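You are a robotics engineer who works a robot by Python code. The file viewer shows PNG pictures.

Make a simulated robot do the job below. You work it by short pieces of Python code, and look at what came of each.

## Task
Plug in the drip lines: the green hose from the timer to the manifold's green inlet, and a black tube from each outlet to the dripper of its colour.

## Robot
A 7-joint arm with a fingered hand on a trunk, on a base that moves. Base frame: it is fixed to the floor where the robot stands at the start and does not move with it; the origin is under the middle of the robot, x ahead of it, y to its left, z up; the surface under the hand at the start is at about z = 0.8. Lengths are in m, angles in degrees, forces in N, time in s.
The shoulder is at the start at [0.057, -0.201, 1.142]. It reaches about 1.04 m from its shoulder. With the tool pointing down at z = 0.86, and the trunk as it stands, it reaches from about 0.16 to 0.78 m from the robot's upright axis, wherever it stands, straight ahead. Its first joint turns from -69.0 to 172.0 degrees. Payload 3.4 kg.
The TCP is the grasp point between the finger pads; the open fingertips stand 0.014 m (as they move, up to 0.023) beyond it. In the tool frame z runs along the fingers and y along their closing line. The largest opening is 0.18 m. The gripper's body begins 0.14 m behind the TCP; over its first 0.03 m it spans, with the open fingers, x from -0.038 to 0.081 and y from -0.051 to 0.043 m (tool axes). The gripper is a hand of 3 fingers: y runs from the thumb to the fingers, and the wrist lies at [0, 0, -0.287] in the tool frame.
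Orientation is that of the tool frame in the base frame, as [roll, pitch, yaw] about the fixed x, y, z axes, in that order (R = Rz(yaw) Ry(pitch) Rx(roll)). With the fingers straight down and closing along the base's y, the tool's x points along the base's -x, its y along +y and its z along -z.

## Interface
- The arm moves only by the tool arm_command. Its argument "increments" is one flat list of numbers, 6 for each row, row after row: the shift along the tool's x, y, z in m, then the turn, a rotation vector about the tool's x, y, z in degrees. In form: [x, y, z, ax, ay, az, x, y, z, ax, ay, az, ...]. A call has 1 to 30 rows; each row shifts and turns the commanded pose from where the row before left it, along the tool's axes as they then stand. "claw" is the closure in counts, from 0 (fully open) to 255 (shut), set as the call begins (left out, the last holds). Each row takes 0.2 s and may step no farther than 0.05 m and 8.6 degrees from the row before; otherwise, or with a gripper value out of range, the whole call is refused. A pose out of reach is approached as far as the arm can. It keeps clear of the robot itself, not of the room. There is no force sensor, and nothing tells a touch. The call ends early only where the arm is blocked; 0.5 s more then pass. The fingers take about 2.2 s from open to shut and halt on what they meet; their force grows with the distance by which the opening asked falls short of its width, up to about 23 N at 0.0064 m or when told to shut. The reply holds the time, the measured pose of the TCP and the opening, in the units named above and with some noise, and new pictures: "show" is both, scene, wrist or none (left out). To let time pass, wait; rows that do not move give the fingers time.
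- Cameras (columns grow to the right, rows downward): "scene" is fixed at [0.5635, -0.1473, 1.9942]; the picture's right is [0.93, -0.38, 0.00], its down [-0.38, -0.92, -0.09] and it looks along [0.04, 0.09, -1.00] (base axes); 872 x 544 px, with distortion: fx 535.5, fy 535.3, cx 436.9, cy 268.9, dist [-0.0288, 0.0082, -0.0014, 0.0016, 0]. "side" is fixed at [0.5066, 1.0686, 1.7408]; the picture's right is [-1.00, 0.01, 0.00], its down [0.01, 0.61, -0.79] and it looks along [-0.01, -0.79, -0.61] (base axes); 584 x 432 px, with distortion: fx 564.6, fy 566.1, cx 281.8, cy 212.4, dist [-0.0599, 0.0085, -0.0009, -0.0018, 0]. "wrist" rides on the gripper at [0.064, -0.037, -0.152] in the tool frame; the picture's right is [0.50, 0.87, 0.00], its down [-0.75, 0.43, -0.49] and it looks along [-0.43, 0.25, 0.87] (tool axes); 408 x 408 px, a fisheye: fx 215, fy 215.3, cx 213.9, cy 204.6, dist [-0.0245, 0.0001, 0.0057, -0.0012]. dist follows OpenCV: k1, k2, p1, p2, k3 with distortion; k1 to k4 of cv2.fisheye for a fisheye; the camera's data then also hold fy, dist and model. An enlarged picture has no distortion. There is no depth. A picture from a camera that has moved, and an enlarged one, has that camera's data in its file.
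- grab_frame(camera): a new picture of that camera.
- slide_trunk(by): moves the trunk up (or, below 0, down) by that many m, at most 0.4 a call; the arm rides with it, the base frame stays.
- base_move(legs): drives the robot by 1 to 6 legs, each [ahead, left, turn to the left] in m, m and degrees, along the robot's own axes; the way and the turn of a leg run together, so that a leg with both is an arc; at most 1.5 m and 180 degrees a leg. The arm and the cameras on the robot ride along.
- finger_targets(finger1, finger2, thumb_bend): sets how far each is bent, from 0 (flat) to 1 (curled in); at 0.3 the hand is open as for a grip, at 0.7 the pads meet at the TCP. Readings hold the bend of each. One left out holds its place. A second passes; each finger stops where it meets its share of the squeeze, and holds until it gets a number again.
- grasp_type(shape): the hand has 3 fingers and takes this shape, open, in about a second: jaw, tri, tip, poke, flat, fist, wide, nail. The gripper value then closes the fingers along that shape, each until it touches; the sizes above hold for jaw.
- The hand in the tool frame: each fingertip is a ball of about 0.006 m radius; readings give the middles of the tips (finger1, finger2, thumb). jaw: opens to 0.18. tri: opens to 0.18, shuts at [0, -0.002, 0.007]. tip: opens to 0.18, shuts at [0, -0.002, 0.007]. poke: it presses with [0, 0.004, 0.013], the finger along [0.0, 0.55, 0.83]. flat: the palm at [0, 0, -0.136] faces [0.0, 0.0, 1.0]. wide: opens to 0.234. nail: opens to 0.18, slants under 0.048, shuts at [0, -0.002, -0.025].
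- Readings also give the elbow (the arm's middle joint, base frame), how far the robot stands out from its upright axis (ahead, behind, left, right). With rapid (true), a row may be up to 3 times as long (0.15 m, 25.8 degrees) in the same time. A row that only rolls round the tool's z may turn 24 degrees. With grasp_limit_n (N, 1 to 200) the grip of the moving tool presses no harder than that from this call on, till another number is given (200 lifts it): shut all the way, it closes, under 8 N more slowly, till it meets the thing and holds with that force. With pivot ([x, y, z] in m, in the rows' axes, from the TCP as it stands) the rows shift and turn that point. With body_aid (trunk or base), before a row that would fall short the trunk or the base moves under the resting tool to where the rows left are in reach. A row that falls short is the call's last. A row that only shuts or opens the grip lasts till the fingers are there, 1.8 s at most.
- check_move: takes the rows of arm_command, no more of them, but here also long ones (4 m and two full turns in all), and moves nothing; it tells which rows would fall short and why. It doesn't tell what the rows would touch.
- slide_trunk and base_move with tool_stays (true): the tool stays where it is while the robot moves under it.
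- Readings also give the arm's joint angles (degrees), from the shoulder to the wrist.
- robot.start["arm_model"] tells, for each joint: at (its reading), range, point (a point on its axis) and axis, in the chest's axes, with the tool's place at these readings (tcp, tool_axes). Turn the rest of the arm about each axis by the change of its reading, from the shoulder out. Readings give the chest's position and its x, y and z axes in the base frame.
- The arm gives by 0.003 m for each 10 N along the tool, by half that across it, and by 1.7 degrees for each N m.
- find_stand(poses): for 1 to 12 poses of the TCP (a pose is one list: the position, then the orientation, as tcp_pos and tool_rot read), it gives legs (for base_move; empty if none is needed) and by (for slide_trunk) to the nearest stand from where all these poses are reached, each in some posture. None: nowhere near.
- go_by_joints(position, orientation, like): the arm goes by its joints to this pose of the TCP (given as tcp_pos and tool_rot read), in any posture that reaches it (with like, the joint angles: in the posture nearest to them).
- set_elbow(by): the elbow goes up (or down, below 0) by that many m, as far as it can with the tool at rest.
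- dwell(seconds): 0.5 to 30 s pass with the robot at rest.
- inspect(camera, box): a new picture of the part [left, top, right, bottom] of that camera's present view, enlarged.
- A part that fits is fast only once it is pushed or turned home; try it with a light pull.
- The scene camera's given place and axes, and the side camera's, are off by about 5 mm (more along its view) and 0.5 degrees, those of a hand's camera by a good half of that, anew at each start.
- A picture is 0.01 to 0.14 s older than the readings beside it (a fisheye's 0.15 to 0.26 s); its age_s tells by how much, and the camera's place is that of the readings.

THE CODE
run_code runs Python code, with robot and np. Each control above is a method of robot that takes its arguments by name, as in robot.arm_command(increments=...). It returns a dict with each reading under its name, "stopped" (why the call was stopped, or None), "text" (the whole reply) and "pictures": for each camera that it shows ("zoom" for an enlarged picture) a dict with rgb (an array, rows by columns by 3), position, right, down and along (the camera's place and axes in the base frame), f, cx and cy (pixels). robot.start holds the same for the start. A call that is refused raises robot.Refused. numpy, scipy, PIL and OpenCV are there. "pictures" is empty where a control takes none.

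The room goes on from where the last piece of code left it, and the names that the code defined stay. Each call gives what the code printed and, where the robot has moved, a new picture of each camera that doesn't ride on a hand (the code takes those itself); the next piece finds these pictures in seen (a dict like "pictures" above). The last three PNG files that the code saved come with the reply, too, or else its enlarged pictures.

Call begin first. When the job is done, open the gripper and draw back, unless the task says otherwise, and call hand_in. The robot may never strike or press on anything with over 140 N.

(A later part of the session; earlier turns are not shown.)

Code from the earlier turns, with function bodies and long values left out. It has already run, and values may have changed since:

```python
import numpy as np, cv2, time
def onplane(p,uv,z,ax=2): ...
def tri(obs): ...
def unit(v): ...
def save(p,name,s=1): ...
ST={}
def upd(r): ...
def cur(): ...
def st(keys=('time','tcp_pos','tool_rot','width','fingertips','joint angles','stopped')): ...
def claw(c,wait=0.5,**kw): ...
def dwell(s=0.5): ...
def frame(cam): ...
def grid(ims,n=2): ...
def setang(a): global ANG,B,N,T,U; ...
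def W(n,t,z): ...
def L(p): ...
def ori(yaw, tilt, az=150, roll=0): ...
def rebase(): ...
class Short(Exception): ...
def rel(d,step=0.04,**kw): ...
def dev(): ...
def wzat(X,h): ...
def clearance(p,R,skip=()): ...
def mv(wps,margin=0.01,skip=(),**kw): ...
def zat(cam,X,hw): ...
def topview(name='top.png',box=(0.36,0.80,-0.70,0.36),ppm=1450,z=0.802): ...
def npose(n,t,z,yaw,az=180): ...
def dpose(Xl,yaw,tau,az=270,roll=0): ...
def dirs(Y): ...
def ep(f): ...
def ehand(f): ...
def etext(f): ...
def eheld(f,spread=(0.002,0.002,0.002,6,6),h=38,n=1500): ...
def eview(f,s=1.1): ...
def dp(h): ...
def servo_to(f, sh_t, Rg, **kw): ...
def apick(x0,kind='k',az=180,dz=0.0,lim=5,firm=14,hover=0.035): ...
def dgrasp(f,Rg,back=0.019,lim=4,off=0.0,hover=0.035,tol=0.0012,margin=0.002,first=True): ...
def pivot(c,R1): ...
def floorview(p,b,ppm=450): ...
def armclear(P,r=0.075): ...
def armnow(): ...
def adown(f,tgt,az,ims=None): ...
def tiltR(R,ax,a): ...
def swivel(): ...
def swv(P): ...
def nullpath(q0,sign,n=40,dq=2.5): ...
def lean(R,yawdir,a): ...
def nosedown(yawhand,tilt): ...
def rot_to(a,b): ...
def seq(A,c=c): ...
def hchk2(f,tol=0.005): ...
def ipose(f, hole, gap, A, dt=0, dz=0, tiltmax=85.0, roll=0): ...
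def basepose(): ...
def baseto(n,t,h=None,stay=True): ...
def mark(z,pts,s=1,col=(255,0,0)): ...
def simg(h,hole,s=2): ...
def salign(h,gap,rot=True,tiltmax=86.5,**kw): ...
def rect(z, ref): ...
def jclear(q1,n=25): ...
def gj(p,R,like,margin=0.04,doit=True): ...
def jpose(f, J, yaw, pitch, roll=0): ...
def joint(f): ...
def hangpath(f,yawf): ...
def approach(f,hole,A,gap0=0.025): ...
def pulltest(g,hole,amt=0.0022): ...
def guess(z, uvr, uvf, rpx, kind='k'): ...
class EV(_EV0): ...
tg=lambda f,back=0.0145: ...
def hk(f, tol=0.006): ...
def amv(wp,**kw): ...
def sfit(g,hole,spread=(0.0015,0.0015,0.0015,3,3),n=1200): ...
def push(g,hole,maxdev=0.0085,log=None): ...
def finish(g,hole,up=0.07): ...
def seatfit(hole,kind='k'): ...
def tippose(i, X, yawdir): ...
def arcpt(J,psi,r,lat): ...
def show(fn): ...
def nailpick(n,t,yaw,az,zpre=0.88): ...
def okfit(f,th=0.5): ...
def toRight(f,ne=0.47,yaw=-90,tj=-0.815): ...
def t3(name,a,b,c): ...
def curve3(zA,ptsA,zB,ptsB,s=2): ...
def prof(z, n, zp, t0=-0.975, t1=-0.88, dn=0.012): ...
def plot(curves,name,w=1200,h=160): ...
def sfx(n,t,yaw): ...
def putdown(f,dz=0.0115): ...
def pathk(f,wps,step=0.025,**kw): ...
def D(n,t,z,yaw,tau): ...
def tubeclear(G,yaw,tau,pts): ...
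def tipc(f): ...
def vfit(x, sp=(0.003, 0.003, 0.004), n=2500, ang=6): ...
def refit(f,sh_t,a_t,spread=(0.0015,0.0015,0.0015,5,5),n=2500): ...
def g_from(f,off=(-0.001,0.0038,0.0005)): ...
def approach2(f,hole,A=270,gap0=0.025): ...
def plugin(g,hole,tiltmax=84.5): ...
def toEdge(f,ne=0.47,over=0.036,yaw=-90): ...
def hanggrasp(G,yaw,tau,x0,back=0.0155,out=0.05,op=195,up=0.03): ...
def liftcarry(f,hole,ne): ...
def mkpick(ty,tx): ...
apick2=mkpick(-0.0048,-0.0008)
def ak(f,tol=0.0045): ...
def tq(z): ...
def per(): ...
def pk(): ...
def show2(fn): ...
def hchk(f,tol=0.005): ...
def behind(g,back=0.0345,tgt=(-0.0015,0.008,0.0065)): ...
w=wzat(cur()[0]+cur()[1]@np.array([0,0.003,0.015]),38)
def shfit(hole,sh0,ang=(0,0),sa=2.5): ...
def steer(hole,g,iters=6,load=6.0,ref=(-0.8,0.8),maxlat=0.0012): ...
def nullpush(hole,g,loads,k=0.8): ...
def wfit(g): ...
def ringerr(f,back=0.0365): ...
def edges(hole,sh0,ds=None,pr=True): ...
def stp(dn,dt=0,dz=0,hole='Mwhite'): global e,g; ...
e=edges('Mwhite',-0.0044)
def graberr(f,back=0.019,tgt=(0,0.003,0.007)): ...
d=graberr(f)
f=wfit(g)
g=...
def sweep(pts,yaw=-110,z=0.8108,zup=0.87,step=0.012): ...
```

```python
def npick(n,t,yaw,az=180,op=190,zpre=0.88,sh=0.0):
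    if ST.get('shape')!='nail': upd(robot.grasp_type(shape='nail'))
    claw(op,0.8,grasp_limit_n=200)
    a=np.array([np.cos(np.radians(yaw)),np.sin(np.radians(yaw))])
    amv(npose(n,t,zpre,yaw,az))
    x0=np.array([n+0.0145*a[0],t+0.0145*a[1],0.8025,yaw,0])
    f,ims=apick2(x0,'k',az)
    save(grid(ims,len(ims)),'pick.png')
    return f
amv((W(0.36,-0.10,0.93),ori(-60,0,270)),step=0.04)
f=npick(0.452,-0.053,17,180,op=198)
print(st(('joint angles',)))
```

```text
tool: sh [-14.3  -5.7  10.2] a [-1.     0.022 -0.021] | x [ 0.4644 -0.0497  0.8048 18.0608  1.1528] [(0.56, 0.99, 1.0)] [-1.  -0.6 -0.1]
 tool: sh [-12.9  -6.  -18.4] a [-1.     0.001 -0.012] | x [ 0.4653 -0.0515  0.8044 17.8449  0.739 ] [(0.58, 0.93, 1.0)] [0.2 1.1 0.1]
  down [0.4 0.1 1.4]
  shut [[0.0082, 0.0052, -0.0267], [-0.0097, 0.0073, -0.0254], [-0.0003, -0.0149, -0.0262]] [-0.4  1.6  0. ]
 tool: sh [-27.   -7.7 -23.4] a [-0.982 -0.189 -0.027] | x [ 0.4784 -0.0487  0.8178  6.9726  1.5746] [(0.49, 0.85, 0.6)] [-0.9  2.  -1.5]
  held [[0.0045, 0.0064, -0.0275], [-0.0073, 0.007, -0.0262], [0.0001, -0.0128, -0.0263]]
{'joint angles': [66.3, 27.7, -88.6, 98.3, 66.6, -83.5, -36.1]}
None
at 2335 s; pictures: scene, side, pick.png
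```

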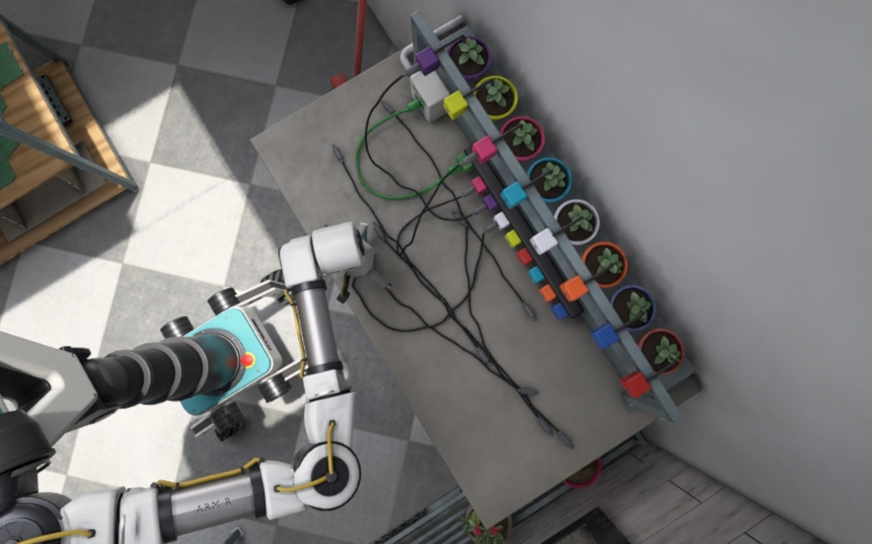

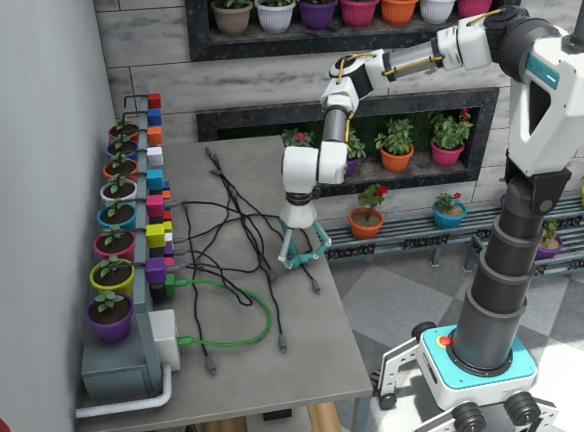

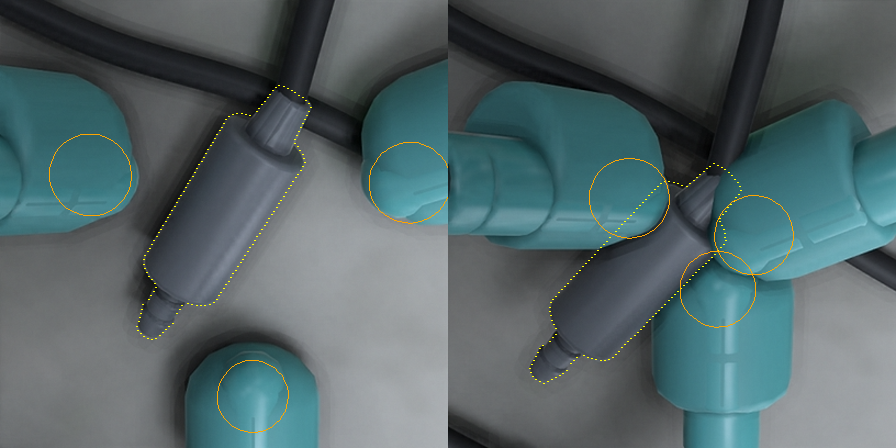

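```python
def hchk2(f):
    f.update(eheld(f,(0.003,0.003,0.002,8,8))); etext(f)
amv(jpose(f,np.array([0.43,-0.10,0.835]),35,0),step=0.015); hchk2(f)
amv(jpose(f,np.array([0.37,-0.16,0.835]),80,0),step=0.015); hchk2(f)
amv(jpose(f,np.array([0.30,-0.19,0.815]),120,0),step=0.015,margin=0.002); hchk2(f)
print(st(('joint angles','fingertips')))
```

```text
tool: sh [-27.4  -7.4 -23.1] a [-0.981 -0.192 -0.035] | x [ 0.4586 -0.0794  0.8317 34.7836  0.3817] [(0.5, 0.81, 0.6)] [-0.2  0.7 -1.2]
 tool: sh [-27.6  -7.5 -22.8] a [-0.979 -0.196 -0.052] | x [ 0.3763 -0.1247  0.8326 79.5575  0.697 ] [(0.55, 0.8, 0.6)] [-1.   0.3  0.1]
 tool: sh [-28.3  -7.5 -21.9] a [-0.969 -0.217 -0.12 ] | x [  0.282   -0.1575   0.8121 118.7124   4.2567] [(0.46, 0.87, 0.38)] [-0.6  0.8  0.1]
{'joint angles': [70.8, 54.4, -106.5, 131.8, 56.6, -77.0, -137.2], 'fingertips': [[0.0045, 0.0064, -0.0275], [-0.0073, 0.007, -0.0262], [0.0001, -0.0128, -0.0263]]}
None
at 2340 s; pictures: scene, side, 4337_zoom.png, 4341_zoom.png, 4345_zoom.png
```

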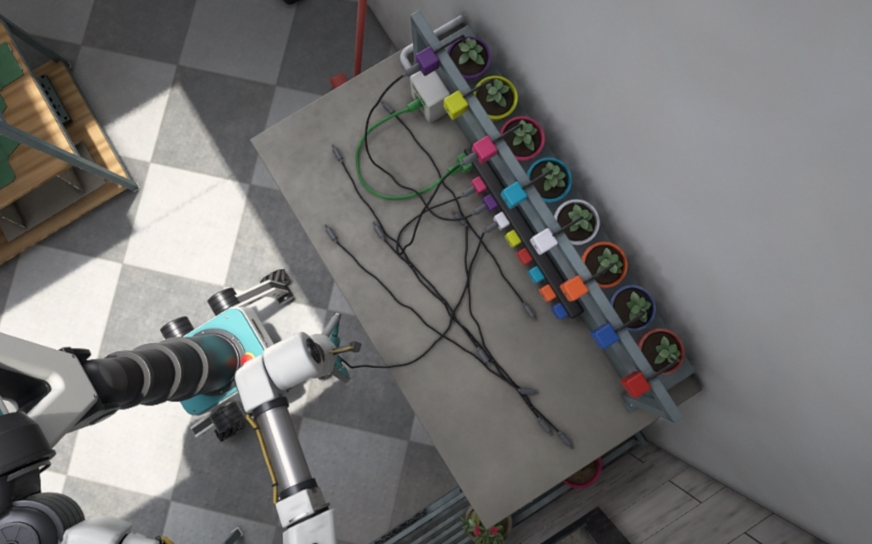

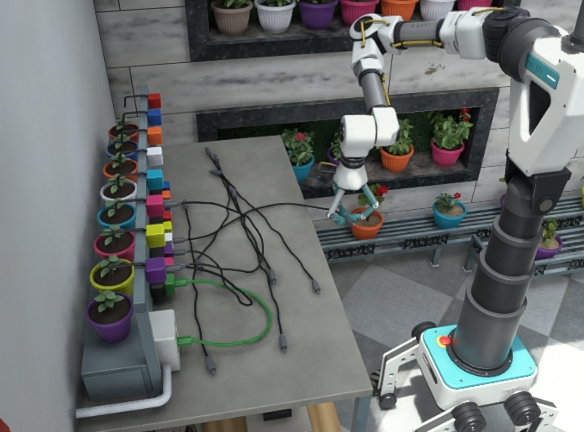

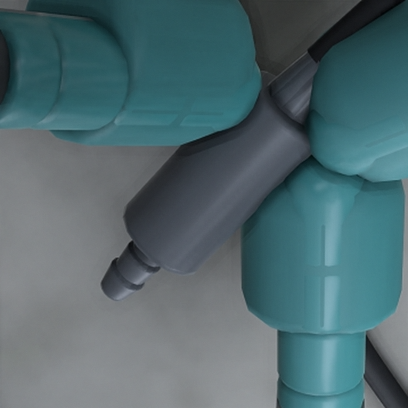

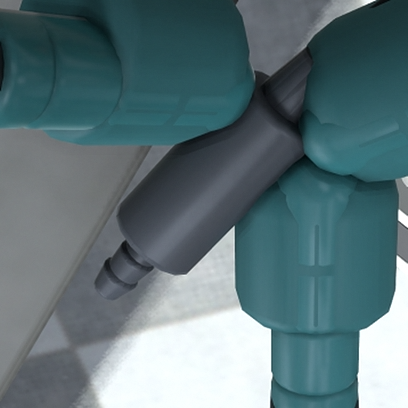

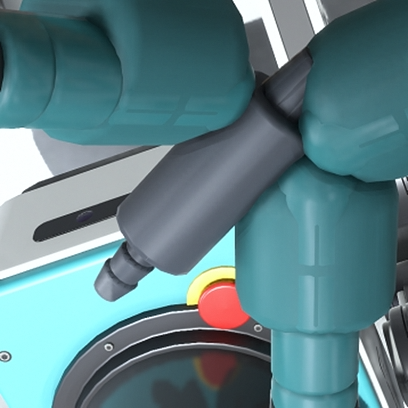

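```python
amv(jpose(f,np.array([0.305,-0.215,0.765]),125,0),step=0.012,margin=0.002)
claw(200,1.0,grasp_limit_n=200)
rel((-0.01,0,0.14),step=0.02)
baseto(-0.19,-0.08,0,stay=False)
dwell(3)
X=W(0.35,-0.25,0.70)
a=zat('side',X,70); b=zat('scene',X,70); save(grid([a,b]),'a.png')
print(st(('joint angles',)))
```

```text
base [-0.183 -0.073  0.287] None tool moved [-0.0826 -0.0604  0.0045]
{'joint angles': [80.3, 59.1, -103.2, 141.7, 64.0, -86.5, -141.9]}
None
at 2352 s; pictures: scene, side, a.png
```

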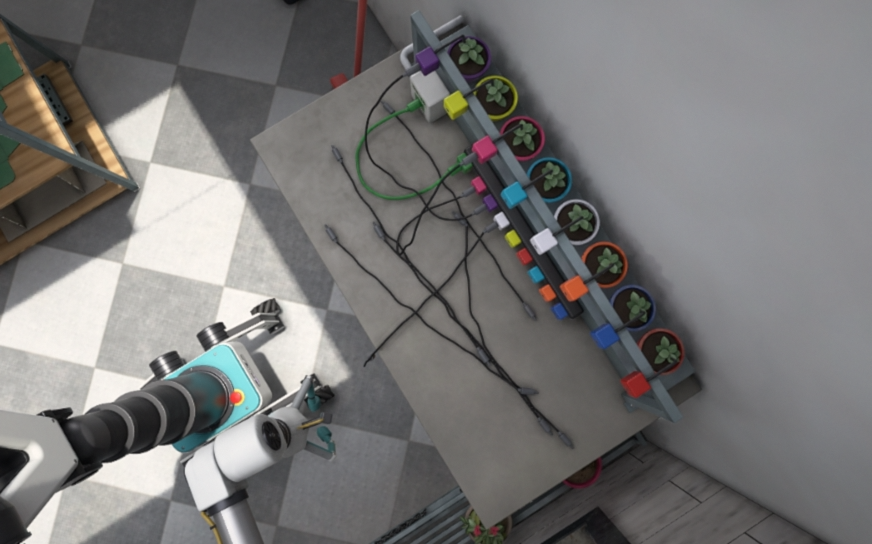

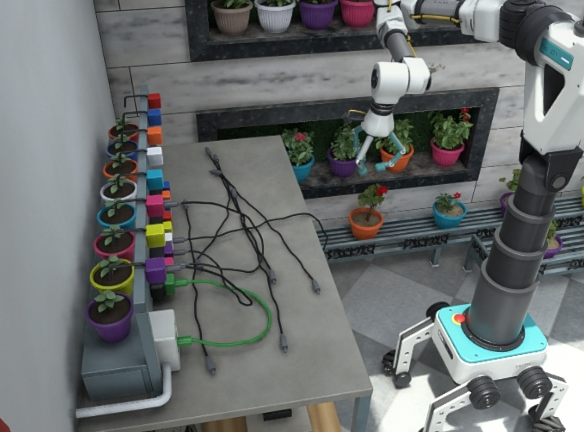

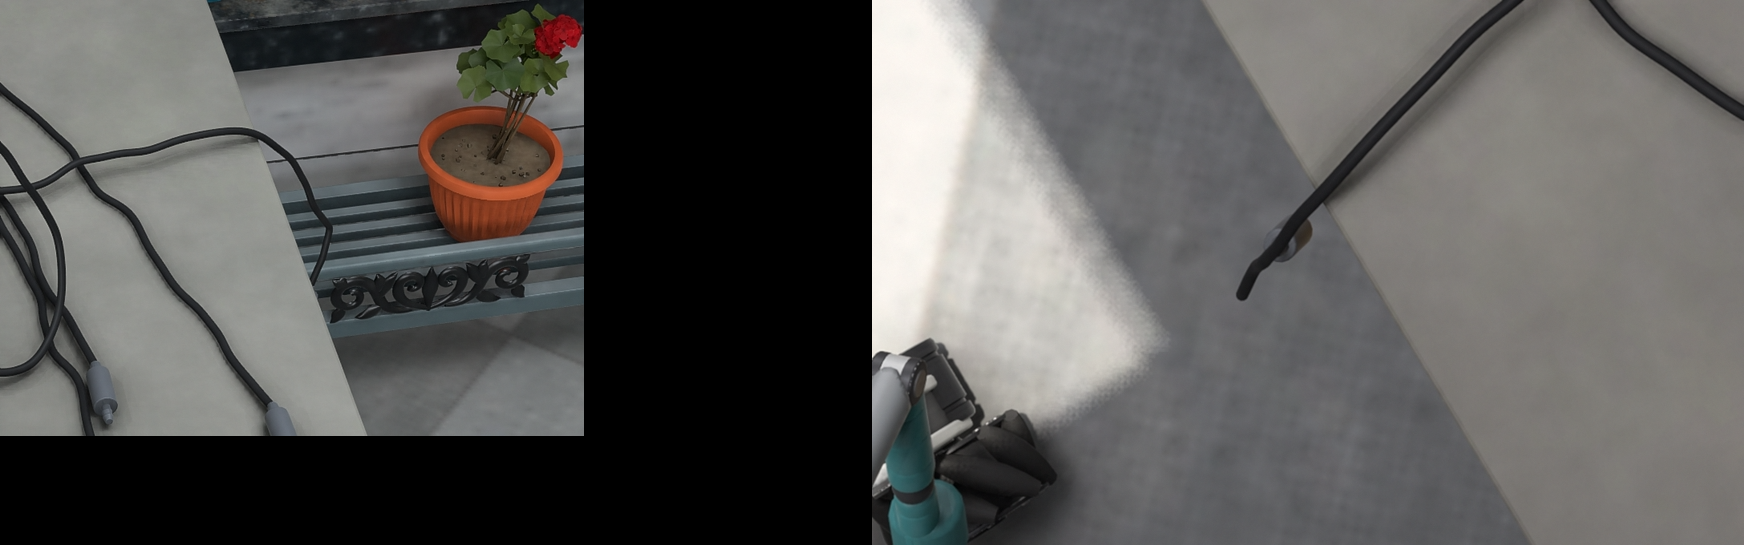

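```python
upd(robot.grasp_type(shape='jaw')); claw(195,0.5,grasp_limit_n=200)
mv([(W(0.22,-0.25,0.92),ori(y,0,270)) for y in (-20,-80,-130,-175)],step=0.04)
print(st(('joint angles',)))
amv(D(0.25,-0.21,0.80,-175,-8),step=0.03); dwell(1)
X=W(0.335,-0.2,0.64)
w=wzat(X,45); b=zat('scene',X,40); save(grid([w,b]),'a.png')
```

```text
OFF by [0.0105 0.868 ]
time: 2363.3
tcp_pos: [0.2612, -0.2191, 0.9184]
tool_rot: [179.5, -0.7, 104.7]
width: 0.0426
shape: jaw
bend: [0.61, 0.61, 0.6]
fingertips: [[0.0228, 0.0135, 0.0074], [-0.0229, 0.0135, 0.007], [-0.0002, -0.0276, 0.0071]]
joint angles: [73.2, 59.7, -85.8, 139.1, 75.3, -88.9, 74.5]
elbow: [0.1542, -0.5745, 1.2171]
joints allow a turn about the tool's z of: [100.0, -240.0]
trunk travel left (down, up): [-0.392, 0.15]
robot x, y, heading: [-0.1696, -0.1048, 9.9]
stands out: [0.452, 0.276, 0.268, 0.592]
chest position: [-0.1601, -0.1095, 1.2849]
chest axes: [[0.9843, 0.1751, -0.0203], [-0.175, 0.9846, 0.0046], [0.0208, -0.001, 0.9998]]
Traceback (most recent call last):
  File "code338", line 2, in <module>
    mv([(W(0.22,-0.25,0.92),ori(y,0,270)) for y in (-20,-80,-130,-175)],step=0.04)
    ~~^^^^^^^^^^^^^^^^^^^^^^^^^^^^^^^^^^^^^^^^^^^^^^^^^^^^^^^^^^^^^^^^^^^^^^^^^^^^
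Short
at 2363 s; pictures: scene, side
```

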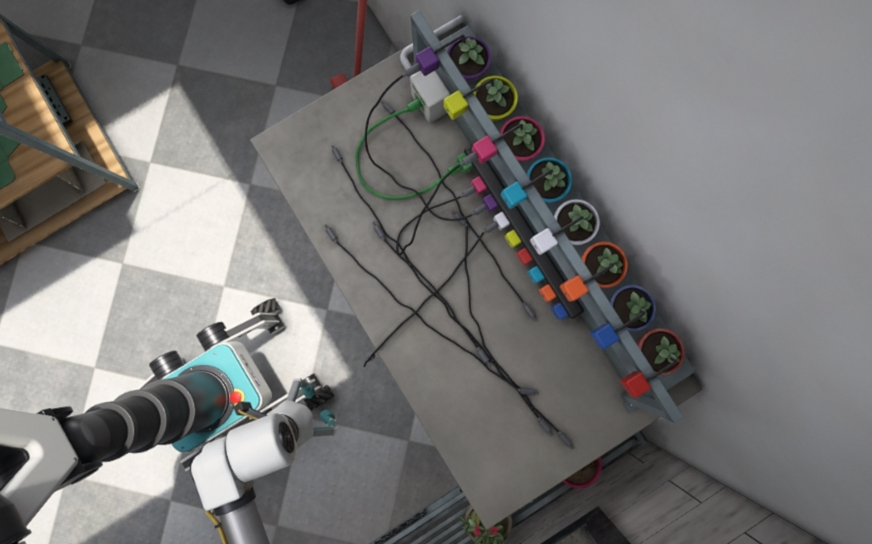

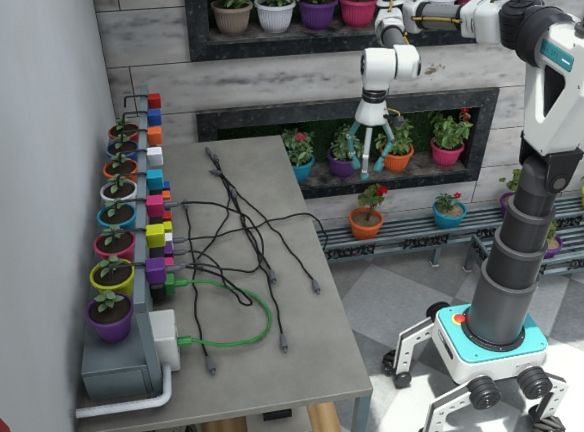

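```python
rebase()
amv(D(0.26,-0.21,0.80,-175,-8),step=0.03); dwell(1)
X=W(0.335,-0.2,0.64)
w=wzat(X,45); b=zat('scene',X,40); save(grid([w,b]),'a.png'); print(st(('joint angles',)))
```

```text
{'joint angles': [62.1, 49.6, -94.4, 129.1, 51.0, -80.6, 79.1]}
None
at 2366 s; pictures: scene, side, a.png
```

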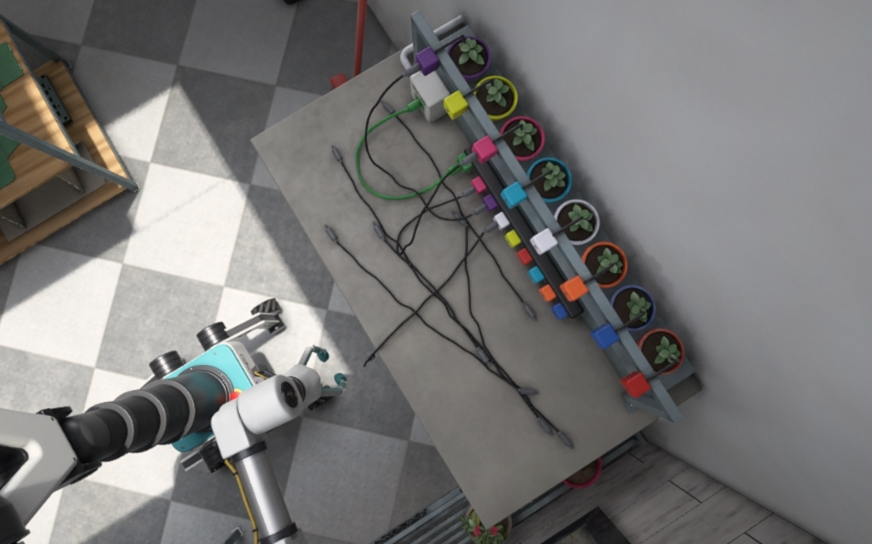

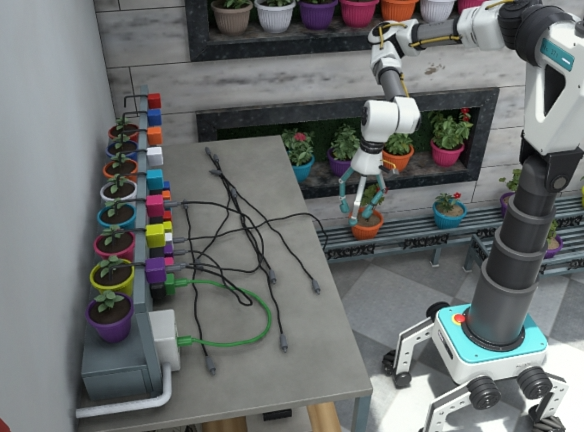

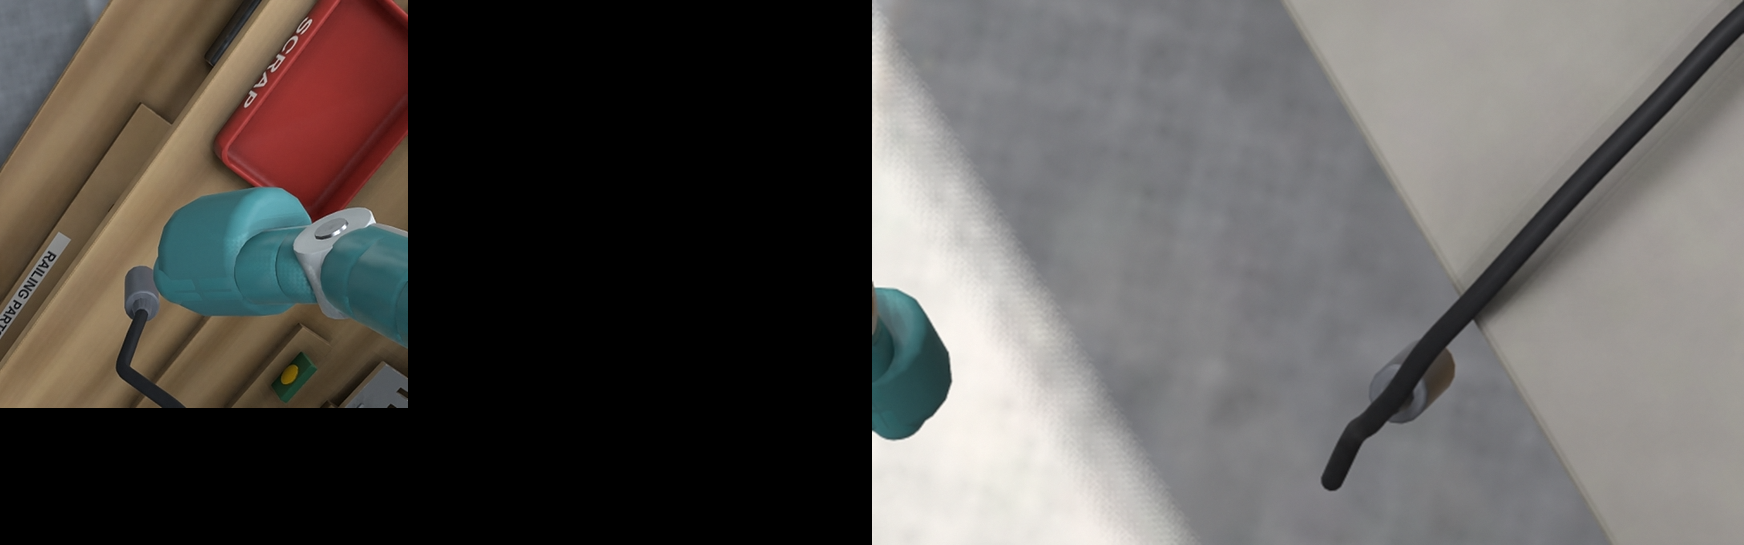

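```python
r=tri([(w,(143,299)),(b,(528,391))]); rear=L(r[0]); print(rear,r[1])
r=tri([(w,(122,368)),(b,(460,482))]); bend=L(r[0]); print(bend,r[1])
edge=L(onplane(b,(600,305),0.799)); print(edge)
f=vfit(np.r_[rear+np.array([0,0,-0.028]),0,-85],sp=(0.003,0.003,0.005)); etext(f)
G=L(f['sh']-0.0155*f['a']); x0=np.array(f['x'])
pts=[rear,bend,(bend+edge)/2+np.array([-0.008,0,0.012]),edge]
pts=[a+(b_-a)*u for a,b_ in zip(pts[:-1],pts[1:]) for u in np.linspace(0,1,6)]
for tau in (0,-6,-12,-18,-24):
    print(tau,tubeclear(G,-172,tau,pts),clearance(*dpose(G,-172,tau)))
save(eview(f,1.2),'a.png')
```

```text
[ 0.3352 -0.2355  0.646 ] [0.0017 0.0017]
[ 0.3199 -0.2453  0.7005] [0.0011 0.0011]
[ 0.378  -0.2303  0.799 ]
 tool: sh [-32.3  58.5 194.7] a [0.071 0.057 0.996] | x [  0.3416  -0.2342   0.6207  26.3669 -78.3524] [(0.66, 0.8, 0.83)] [-0.5 -0.8  0.6]
0 -0.003 (-0.0111, 'table', (0.0, 0.0, -0.16))
-6 -0.003 (0.0059, 'table', (0.0, 0.0, -0.16))
-12 0.002858864407447978 (0.0227, 'table', (0.0, 0.0, -0.16))
-18 0.013886499914113122 (0.0393, 'table', (0.0, 0.0, -0.16))
-24 0.02392742632886778 (0.0529, 'table', (-0.042, 0.024, -0.1))
at 2366 s; pictures: a.png
```

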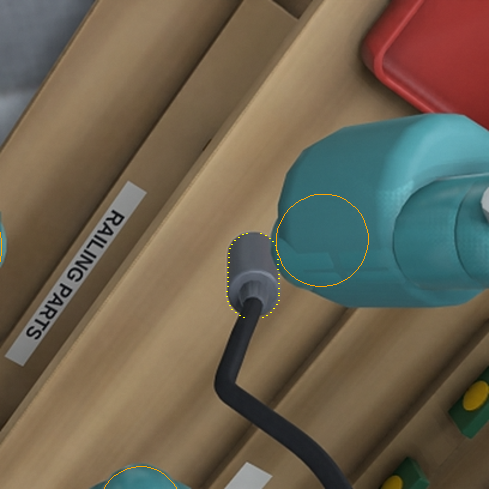

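```python
print(tubeclear(G,-163,-15,pts))
f=hanggrasp(G,-163,-15,x0)
print(st(('joint angles','fingertips')))
```

```text
0.008183206460316467
 tool: sh [-0.5 44.1 62.2] a [ 0.025 -0.076  0.997] | x [  0.3415  -0.2346   0.6226  25.1368 -79.4602] [(0.65, 0.6, 0.82)] [-2.8 -0.4  0.5]
 tool: sh [ 0.1 -4.5 43.1] a [ 0.038 -0.075  0.996] | x [  0.3409  -0.2345   0.6213  29.9408 -79.3242] [(0.7, 0.66, 1.0)] [-1.1  0.  -1.8]
 tool: sh [ 2.5 -3.6 21.4] a [ 0.032 -0.072  0.997] | x [  0.3409  -0.2346   0.6222  27.1357 -79.2504] [(0.69, 0.63, 1.0)] [-0.8 -1.9 -0.4]
 tool: sh [-6.7  5.1 19.2] a [-0.234  0.185  0.955] | x [  0.3511  -0.2413   0.6263 -11.912  -61.2208] [(0.44, 0.97, 0.71)] [-0.9 -2.1 -0.7]
[[0.0099, 0.0059, 0.007], [-0.0066, 0.0038, 0.0074], [0.001, -0.0139, 0.0065]]
 tool: sh [-6.8  5.  19.3] a [-0.241  0.186  0.953] | x [  0.3511  -0.2415   0.6261 -12.5251 -60.9531] [(0.43, 0.97, 0.68)] [-0.9 -2.2 -0.7]
[[0.0099, 0.0049, 0.0063], [-0.0066, 0.0028, 0.0066], [0.001, -0.0139, 0.0065]]
{'joint angles': [52.5, 43.4, -100.0, 99.8, 37.6, -53.7, 59.9], 'fingertips': [[0.0099, 0.0049, 0.0063], [-0.0066, 0.0028, 0.0066], [0.001, -0.0139, 0.0065]]}
None
at 2377 s; pictures: scene, side, hg.png
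```

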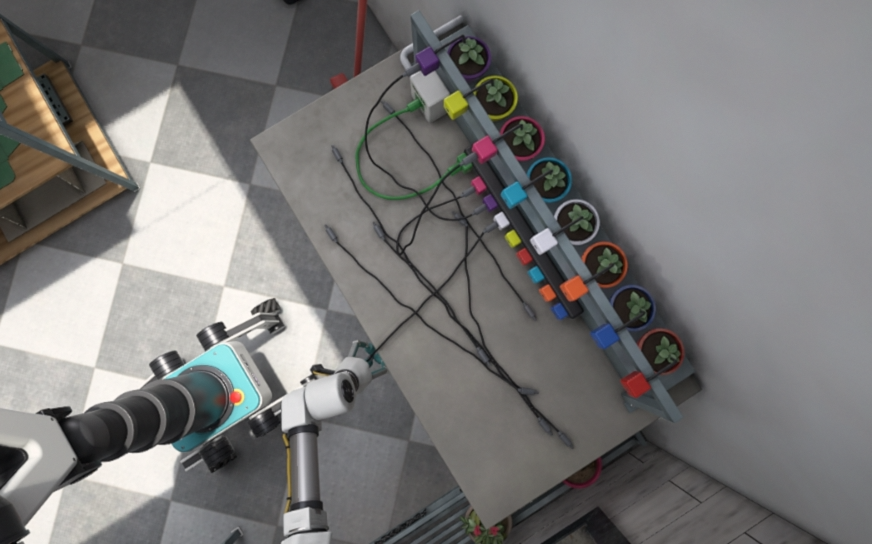

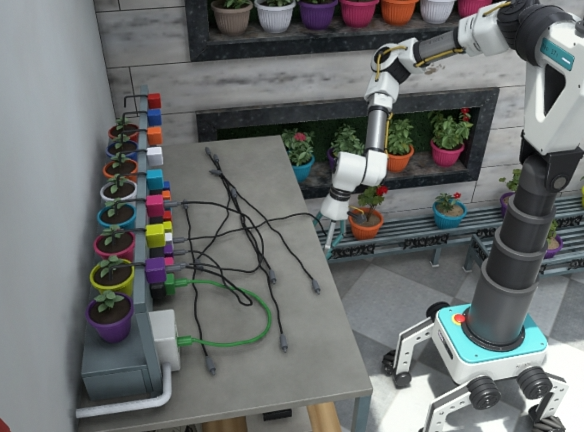

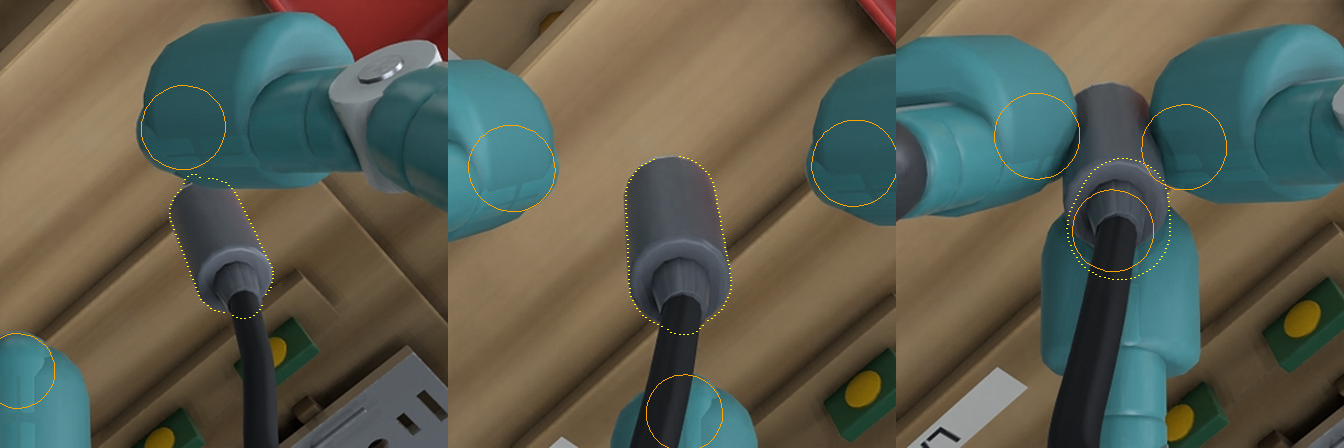

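```python
f=refit(f,np.array([0.003,-0.005,0.022]),unit(np.array([0.06,-0.1,1])),spread=(0.0012,0.0012,0.0015,3,3)); etext(f)
save(eview(f,1.3),'a.png')
```

```text
tool: sh [ 2.3 -3.8 21.5] a [ 0.01  -0.06   0.998] | x [  0.3409  -0.235    0.6218  20.3761 -78.6793] [(0.48, 0.58, 0.58)] [-0.9 -2.2 -0.7]
at 2377 s; pictures: a.png
```

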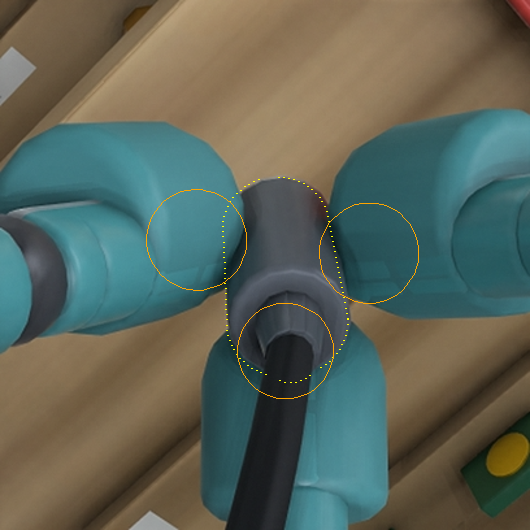

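```python
pathk(f,[D(0.325,-0.236,0.70,-165,-9),D(0.312,-0.24,0.80,-167,-2),D(0.325,-0.25,0.88,-165,8)],margin=0.004)
pathk(f,[D(0.42,-0.30,0.96,-125,40)])
baseto(-0.10,-0.075,0,stay=True); hk(f)
print(st(('joint angles','fingertips')))
```

```text
tri 52.8 sh [ 2.4 -3.  22.7] a [-0.   -0.02  1.  ] (0.51, 0.62, 0.53) [-1.6 -1.5 -0.7]
   tri 52.5 sh [ 3.4 -3.1 20.4] a [ 0.03 -0.04  1.  ] (0.49, 0.62, 0.52) [-0.7  1.3  0.7]
   tri 52.5 sh [ 2.8 -3.5 21.8] a [ 0.02 -0.06  1.  ] (0.5, 0.59, 0.53) [ 1.2 -0.7 -0.3]
   tri 50.8 sh [ 2.7 -3.  22.7] a [ 0.   -0.07  1.  ] (0.48, 0.67, 0.54) [0.9 0.5 0.6]
 base [-0.101 -0.076  0.187] None tool moved [-0.0004  0.0001  0.0002]
   tri 50.8 sh [ 3.  -3.  21.8] a [-0.03 -0.04  1.  ] (0.44, 0.7, 0.61) [0. 0. 0.]
{'joint angles': [99.3, 22.4, -114.7, 89.0, 104.5, -108.5, 8.8], 'fingertips': [[0.0087, 0.0061, 0.0072], [-0.0044, 0.0028, 0.0065], [0.0006, -0.013, 0.005]]}
None
at 2387 s; pictures: scene, side, 4413_zoom.png, 4417_zoom.png, 4420_zoom.png
```

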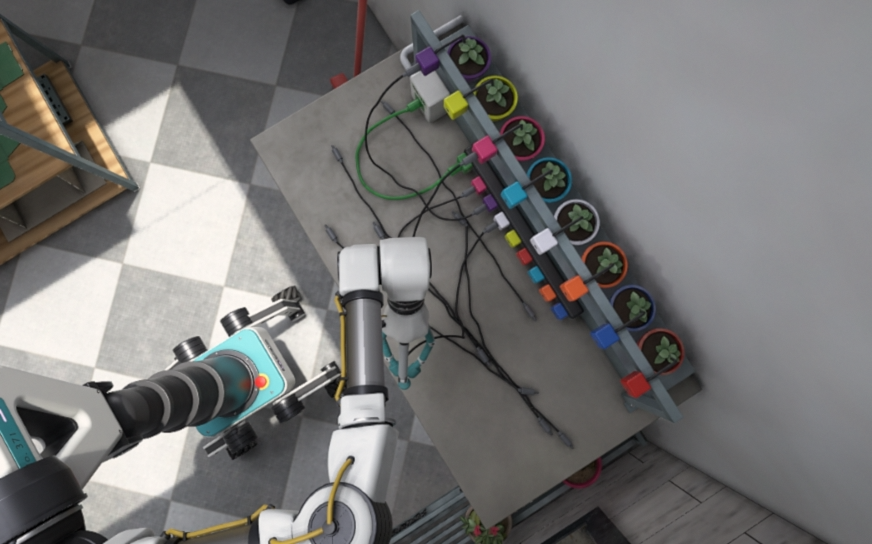

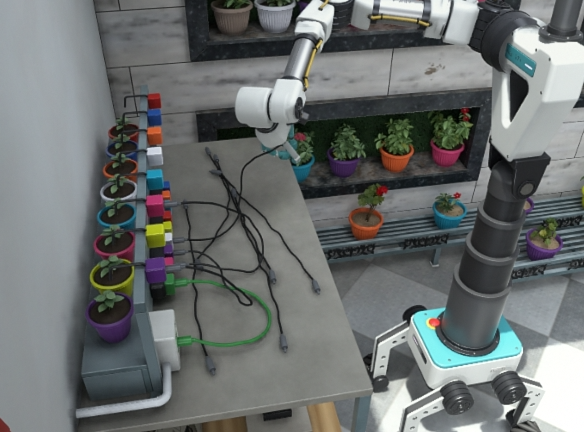

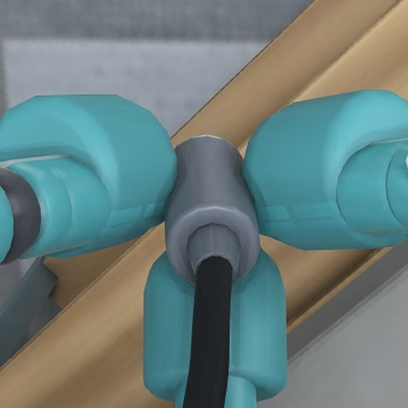

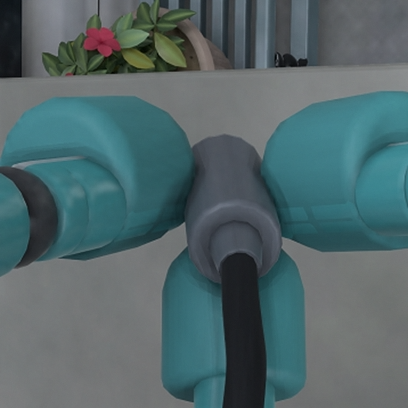

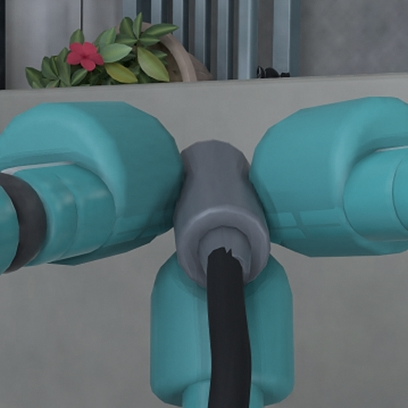

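```python
def push2(g,hole,maxload=4.6,tiltmax=84.5):
    salign(g,0.003,rot=False,step=0.005) if False else None
    for i in range(12):
        d=dev(); depth=g['tip'][0]
        if g['she'][0]>0.0002: break
        if d[0]<-maxload: break
        if depth>0.0012:
            ax=B.T@g['a']; gp=g['she']-0.016*ax      # grip point relative to the socket axis
            dt=np.clip(-0.7*gp[1],-0.001,0.001); dz=np.clip(-0.7*gp[2],-0.001,0.001)
            dn=0.0022 if d[0]>-3.2 else 0.0012
        else:
            dt=np.clip(-0.6*g['tip'][1],-0.001,0.001); dz=np.clip(-0.6*g['tip'][2],-0.001,0.001)
            dn=0.0025 if d[0]>-2.5 else 0.0
            if d[0]<-3.5 and depth<0.001: raise Short('not entering')
        rel((dn,dt,dz),step=0.004,free=False); dwell(0.5)
        g=sfit(g,hole,spread=(0.0012,0.0007,0.0007,1.5,1.5),n=1500)
    return g
def ringpush(hole,sh0):
    global g,e
    d=dev(); rel((min(0,d[0]/1000),0,0),step=0.005,free=False)
    claw(220,0.8,grasp_limit_n=200)
    g=shfit(hole,sh0,sa=1.5); f=wfit(g); d,c=ringerr(f)
    rel(d*np.array([0.5,1,1]),step=0.005,free=False); rel(d*np.array([0.5,0,0]),step=0.005,free=False); dwell(0.5)
    g=shfit(hole,g['she'][0],sa=1.5); f=wfit(g); d,c=ringerr(f); print('  ring err',np.round(d*1000,1))
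    if np.abs(d[1:]).max()>0.0015: rel(d*np.array([0,0.6,0.6]),step=0.004,free=False)
    claw(247,0.8,grasp_limit_n=200)
    e=edges(hole,g['she'][0])
    for i in range(14):
        d=dev()
        k=0.45 if d[0]<-2.5 else 0
        stp(np.clip(6.5+d[0],-2,2.0),np.clip((e['yaw']+0.3)*k,-1.2,1.2),np.clip((e['pitch']-0.3)*k,-1.2,1.2),hole)
        if g['she'][0]>0.0004: break
    return g
pathk(f,[D(0.52,-0.33,1.02,-85,62),D(0.60,-0.31,1.05,-45,74),D(0.655,-0.27,1.05,-18,79),D(0.675,-0.235,1.045,-3,83)])
print(st(('joint angles',)))
g=approach2(f,'Dwhite')
save(grid(simg(g,'Dwhite')),'a.png')
```

```text
tri 50.8 sh [ 3.1 -2.2 22.1] a [0.06 0.01 1.  ] (0.29, 0.7, 0.62) [-0.9 -0.3 -1.1]
   tri 50.9 sh [ 3.5 -3.7 22.1] a [ 0.01 -0.1   0.99] (0.46, 0.73, 0.57) [-0.1 -1.3 -1.1]
   tri 22.6 sh [ 2.3 -4.9 20.9] a [ 0.06 -0.08  1.  ] (0.34, 0.52, 0.06) [ 0.  -1.2 -1.2]
Traceback (most recent call last):
  File "code344", line 34, in <module>
    pathk(f,[D(0.52,-0.33,1.02,-85,62),D(0.60,-0.31,1.05,-45,74),D(0.655,-0.27,1.05,-18,79),D(0.675,-0.235,1.045,-3,83)])
    ~~~~~^^^^^^^^^^^^^^^^^^^^^^^^^^^^^^^^^^^^^^^^^^^^^^^^^^^^^^^^^^^^^^^^^^^^^^^^^^^^^^^^^^^^^^^^^^^^^^^^^^^^^^^^^^^^^^^^
  File "code250", line 3, in pathk
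    amv(wp,step=step,**kw); hk(f)
                            ~~^^^
  File "code178", line 7, in hk
    if gap<0.045: save(eview(h,1.5),'bad.png'); save(frame('wrist'),'b.png',2); raise Short('lost')
                                                                                ^^^^^^^^^^^^^^^^^^^
Short: lost
at 2396 s; pictures: scene, side, bad.png, b.png
```

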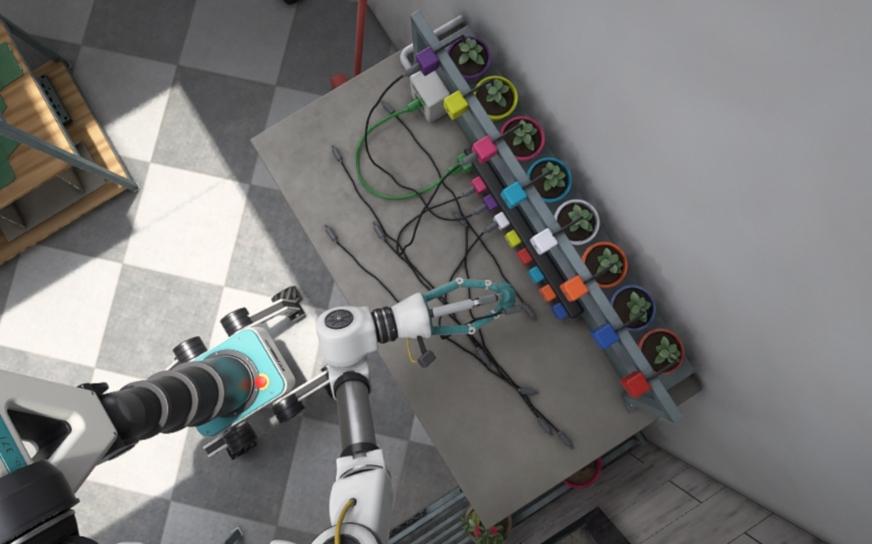

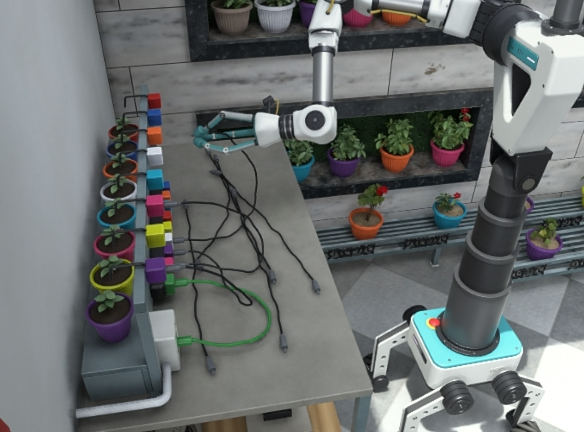

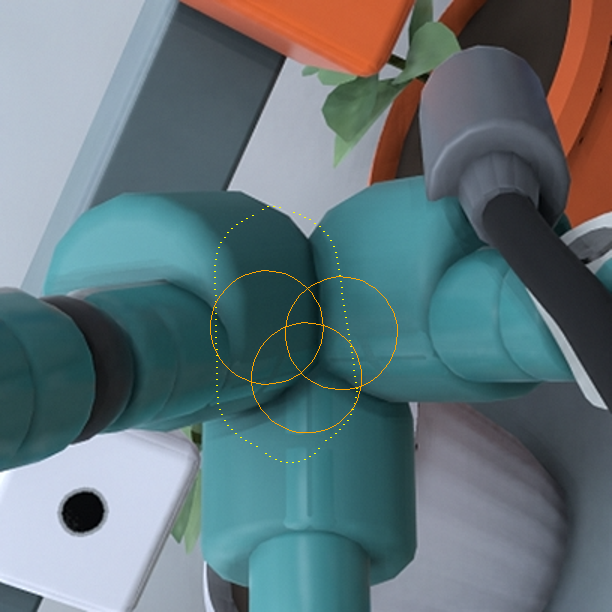

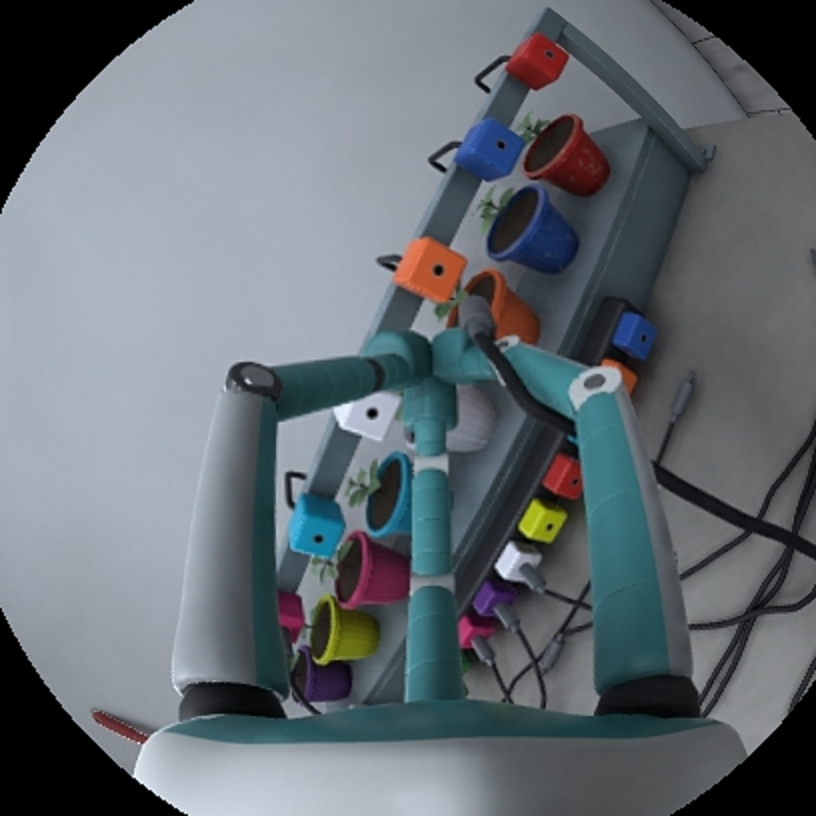

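```python
for wp in [D(0.60,-0.31,1.04,-45,76),D(0.51,-0.32,1.0,-80,68)]:
    amv(wp,step=0.02)
save(frame('wrist'),'a.png',1.5)
```

```text
at 2402 s; pictures: scene, side, a.png
```

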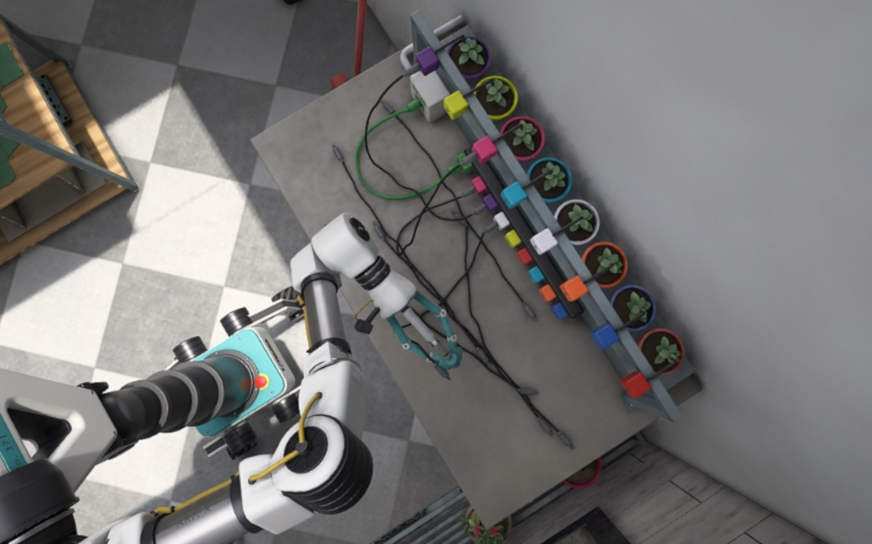

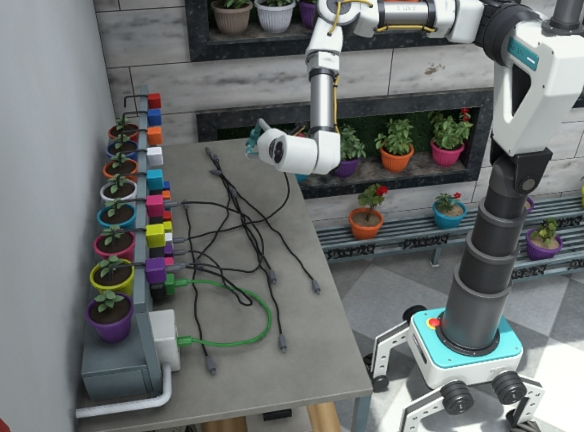

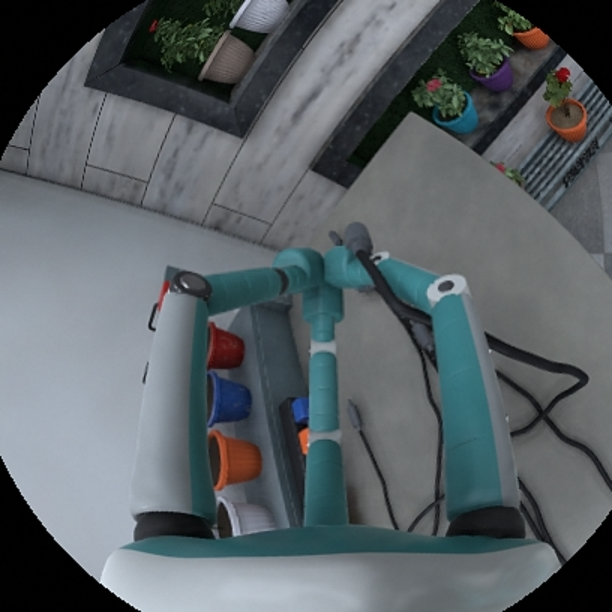

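```python
amv(D(0.42,-0.29,0.94,-110,55),step=0.02)
baseto(-0.19,-0.075,0,stay=True)
amv(D(0.32,-0.25,0.88,-140,35),step=0.02)
amv(D(0.29,-0.24,0.80,-160,10),step=0.02)
amv(D(0.295,-0.24,0.73,-165,-5),step=0.015)
save(frame('wrist'),'a.png',1.5)
```

```text
base [-0.191 -0.074  0.187] None tool moved [ 0.0007 -0.0013 -0.002 ]
at 2415 s; pictures: scene, side, a.png
```

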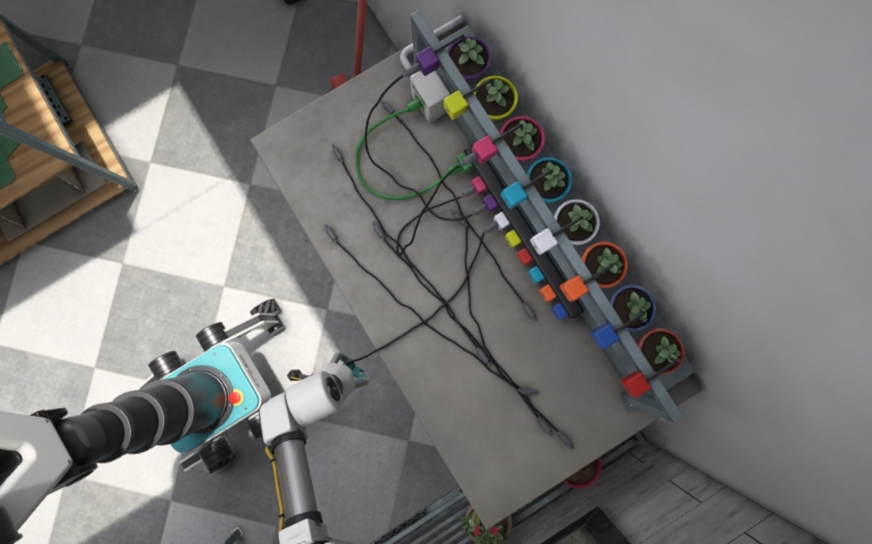

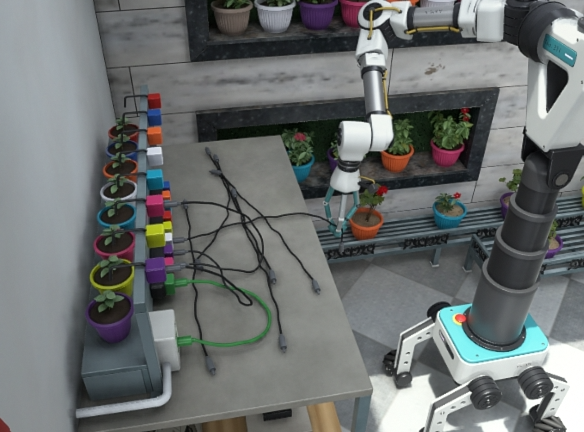

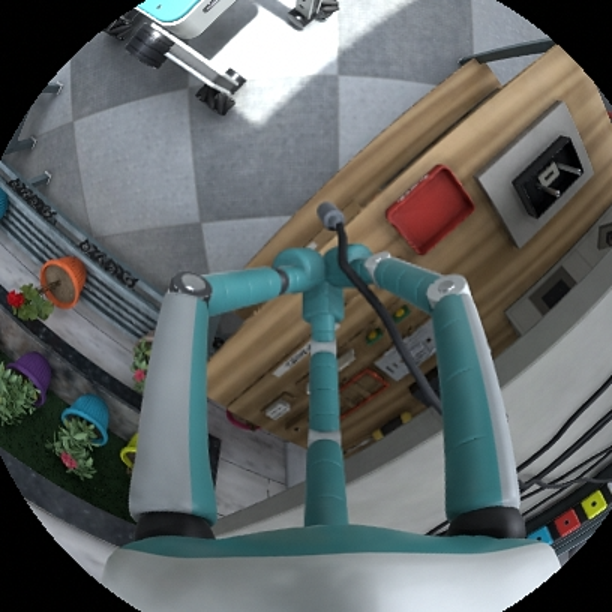

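```python
amv(D(0.315,-0.24,0.70,-165,-10),step=0.012)
claw(185,1.2,grasp_limit_n=200)
amv(D(0.30,-0.235,0.76,-165,-10),step=0.015)
amv(D(0.26,-0.225,0.80,-170,-10),step=0.02)
dwell(3)
X=W(0.335,-0.235,0.645)
w=wzat(X,50); b=zat('scene',X,40); save(grid([w,b]),'a.png')
```

```text
at 2428 s; pictures: scene, side, a.png
```

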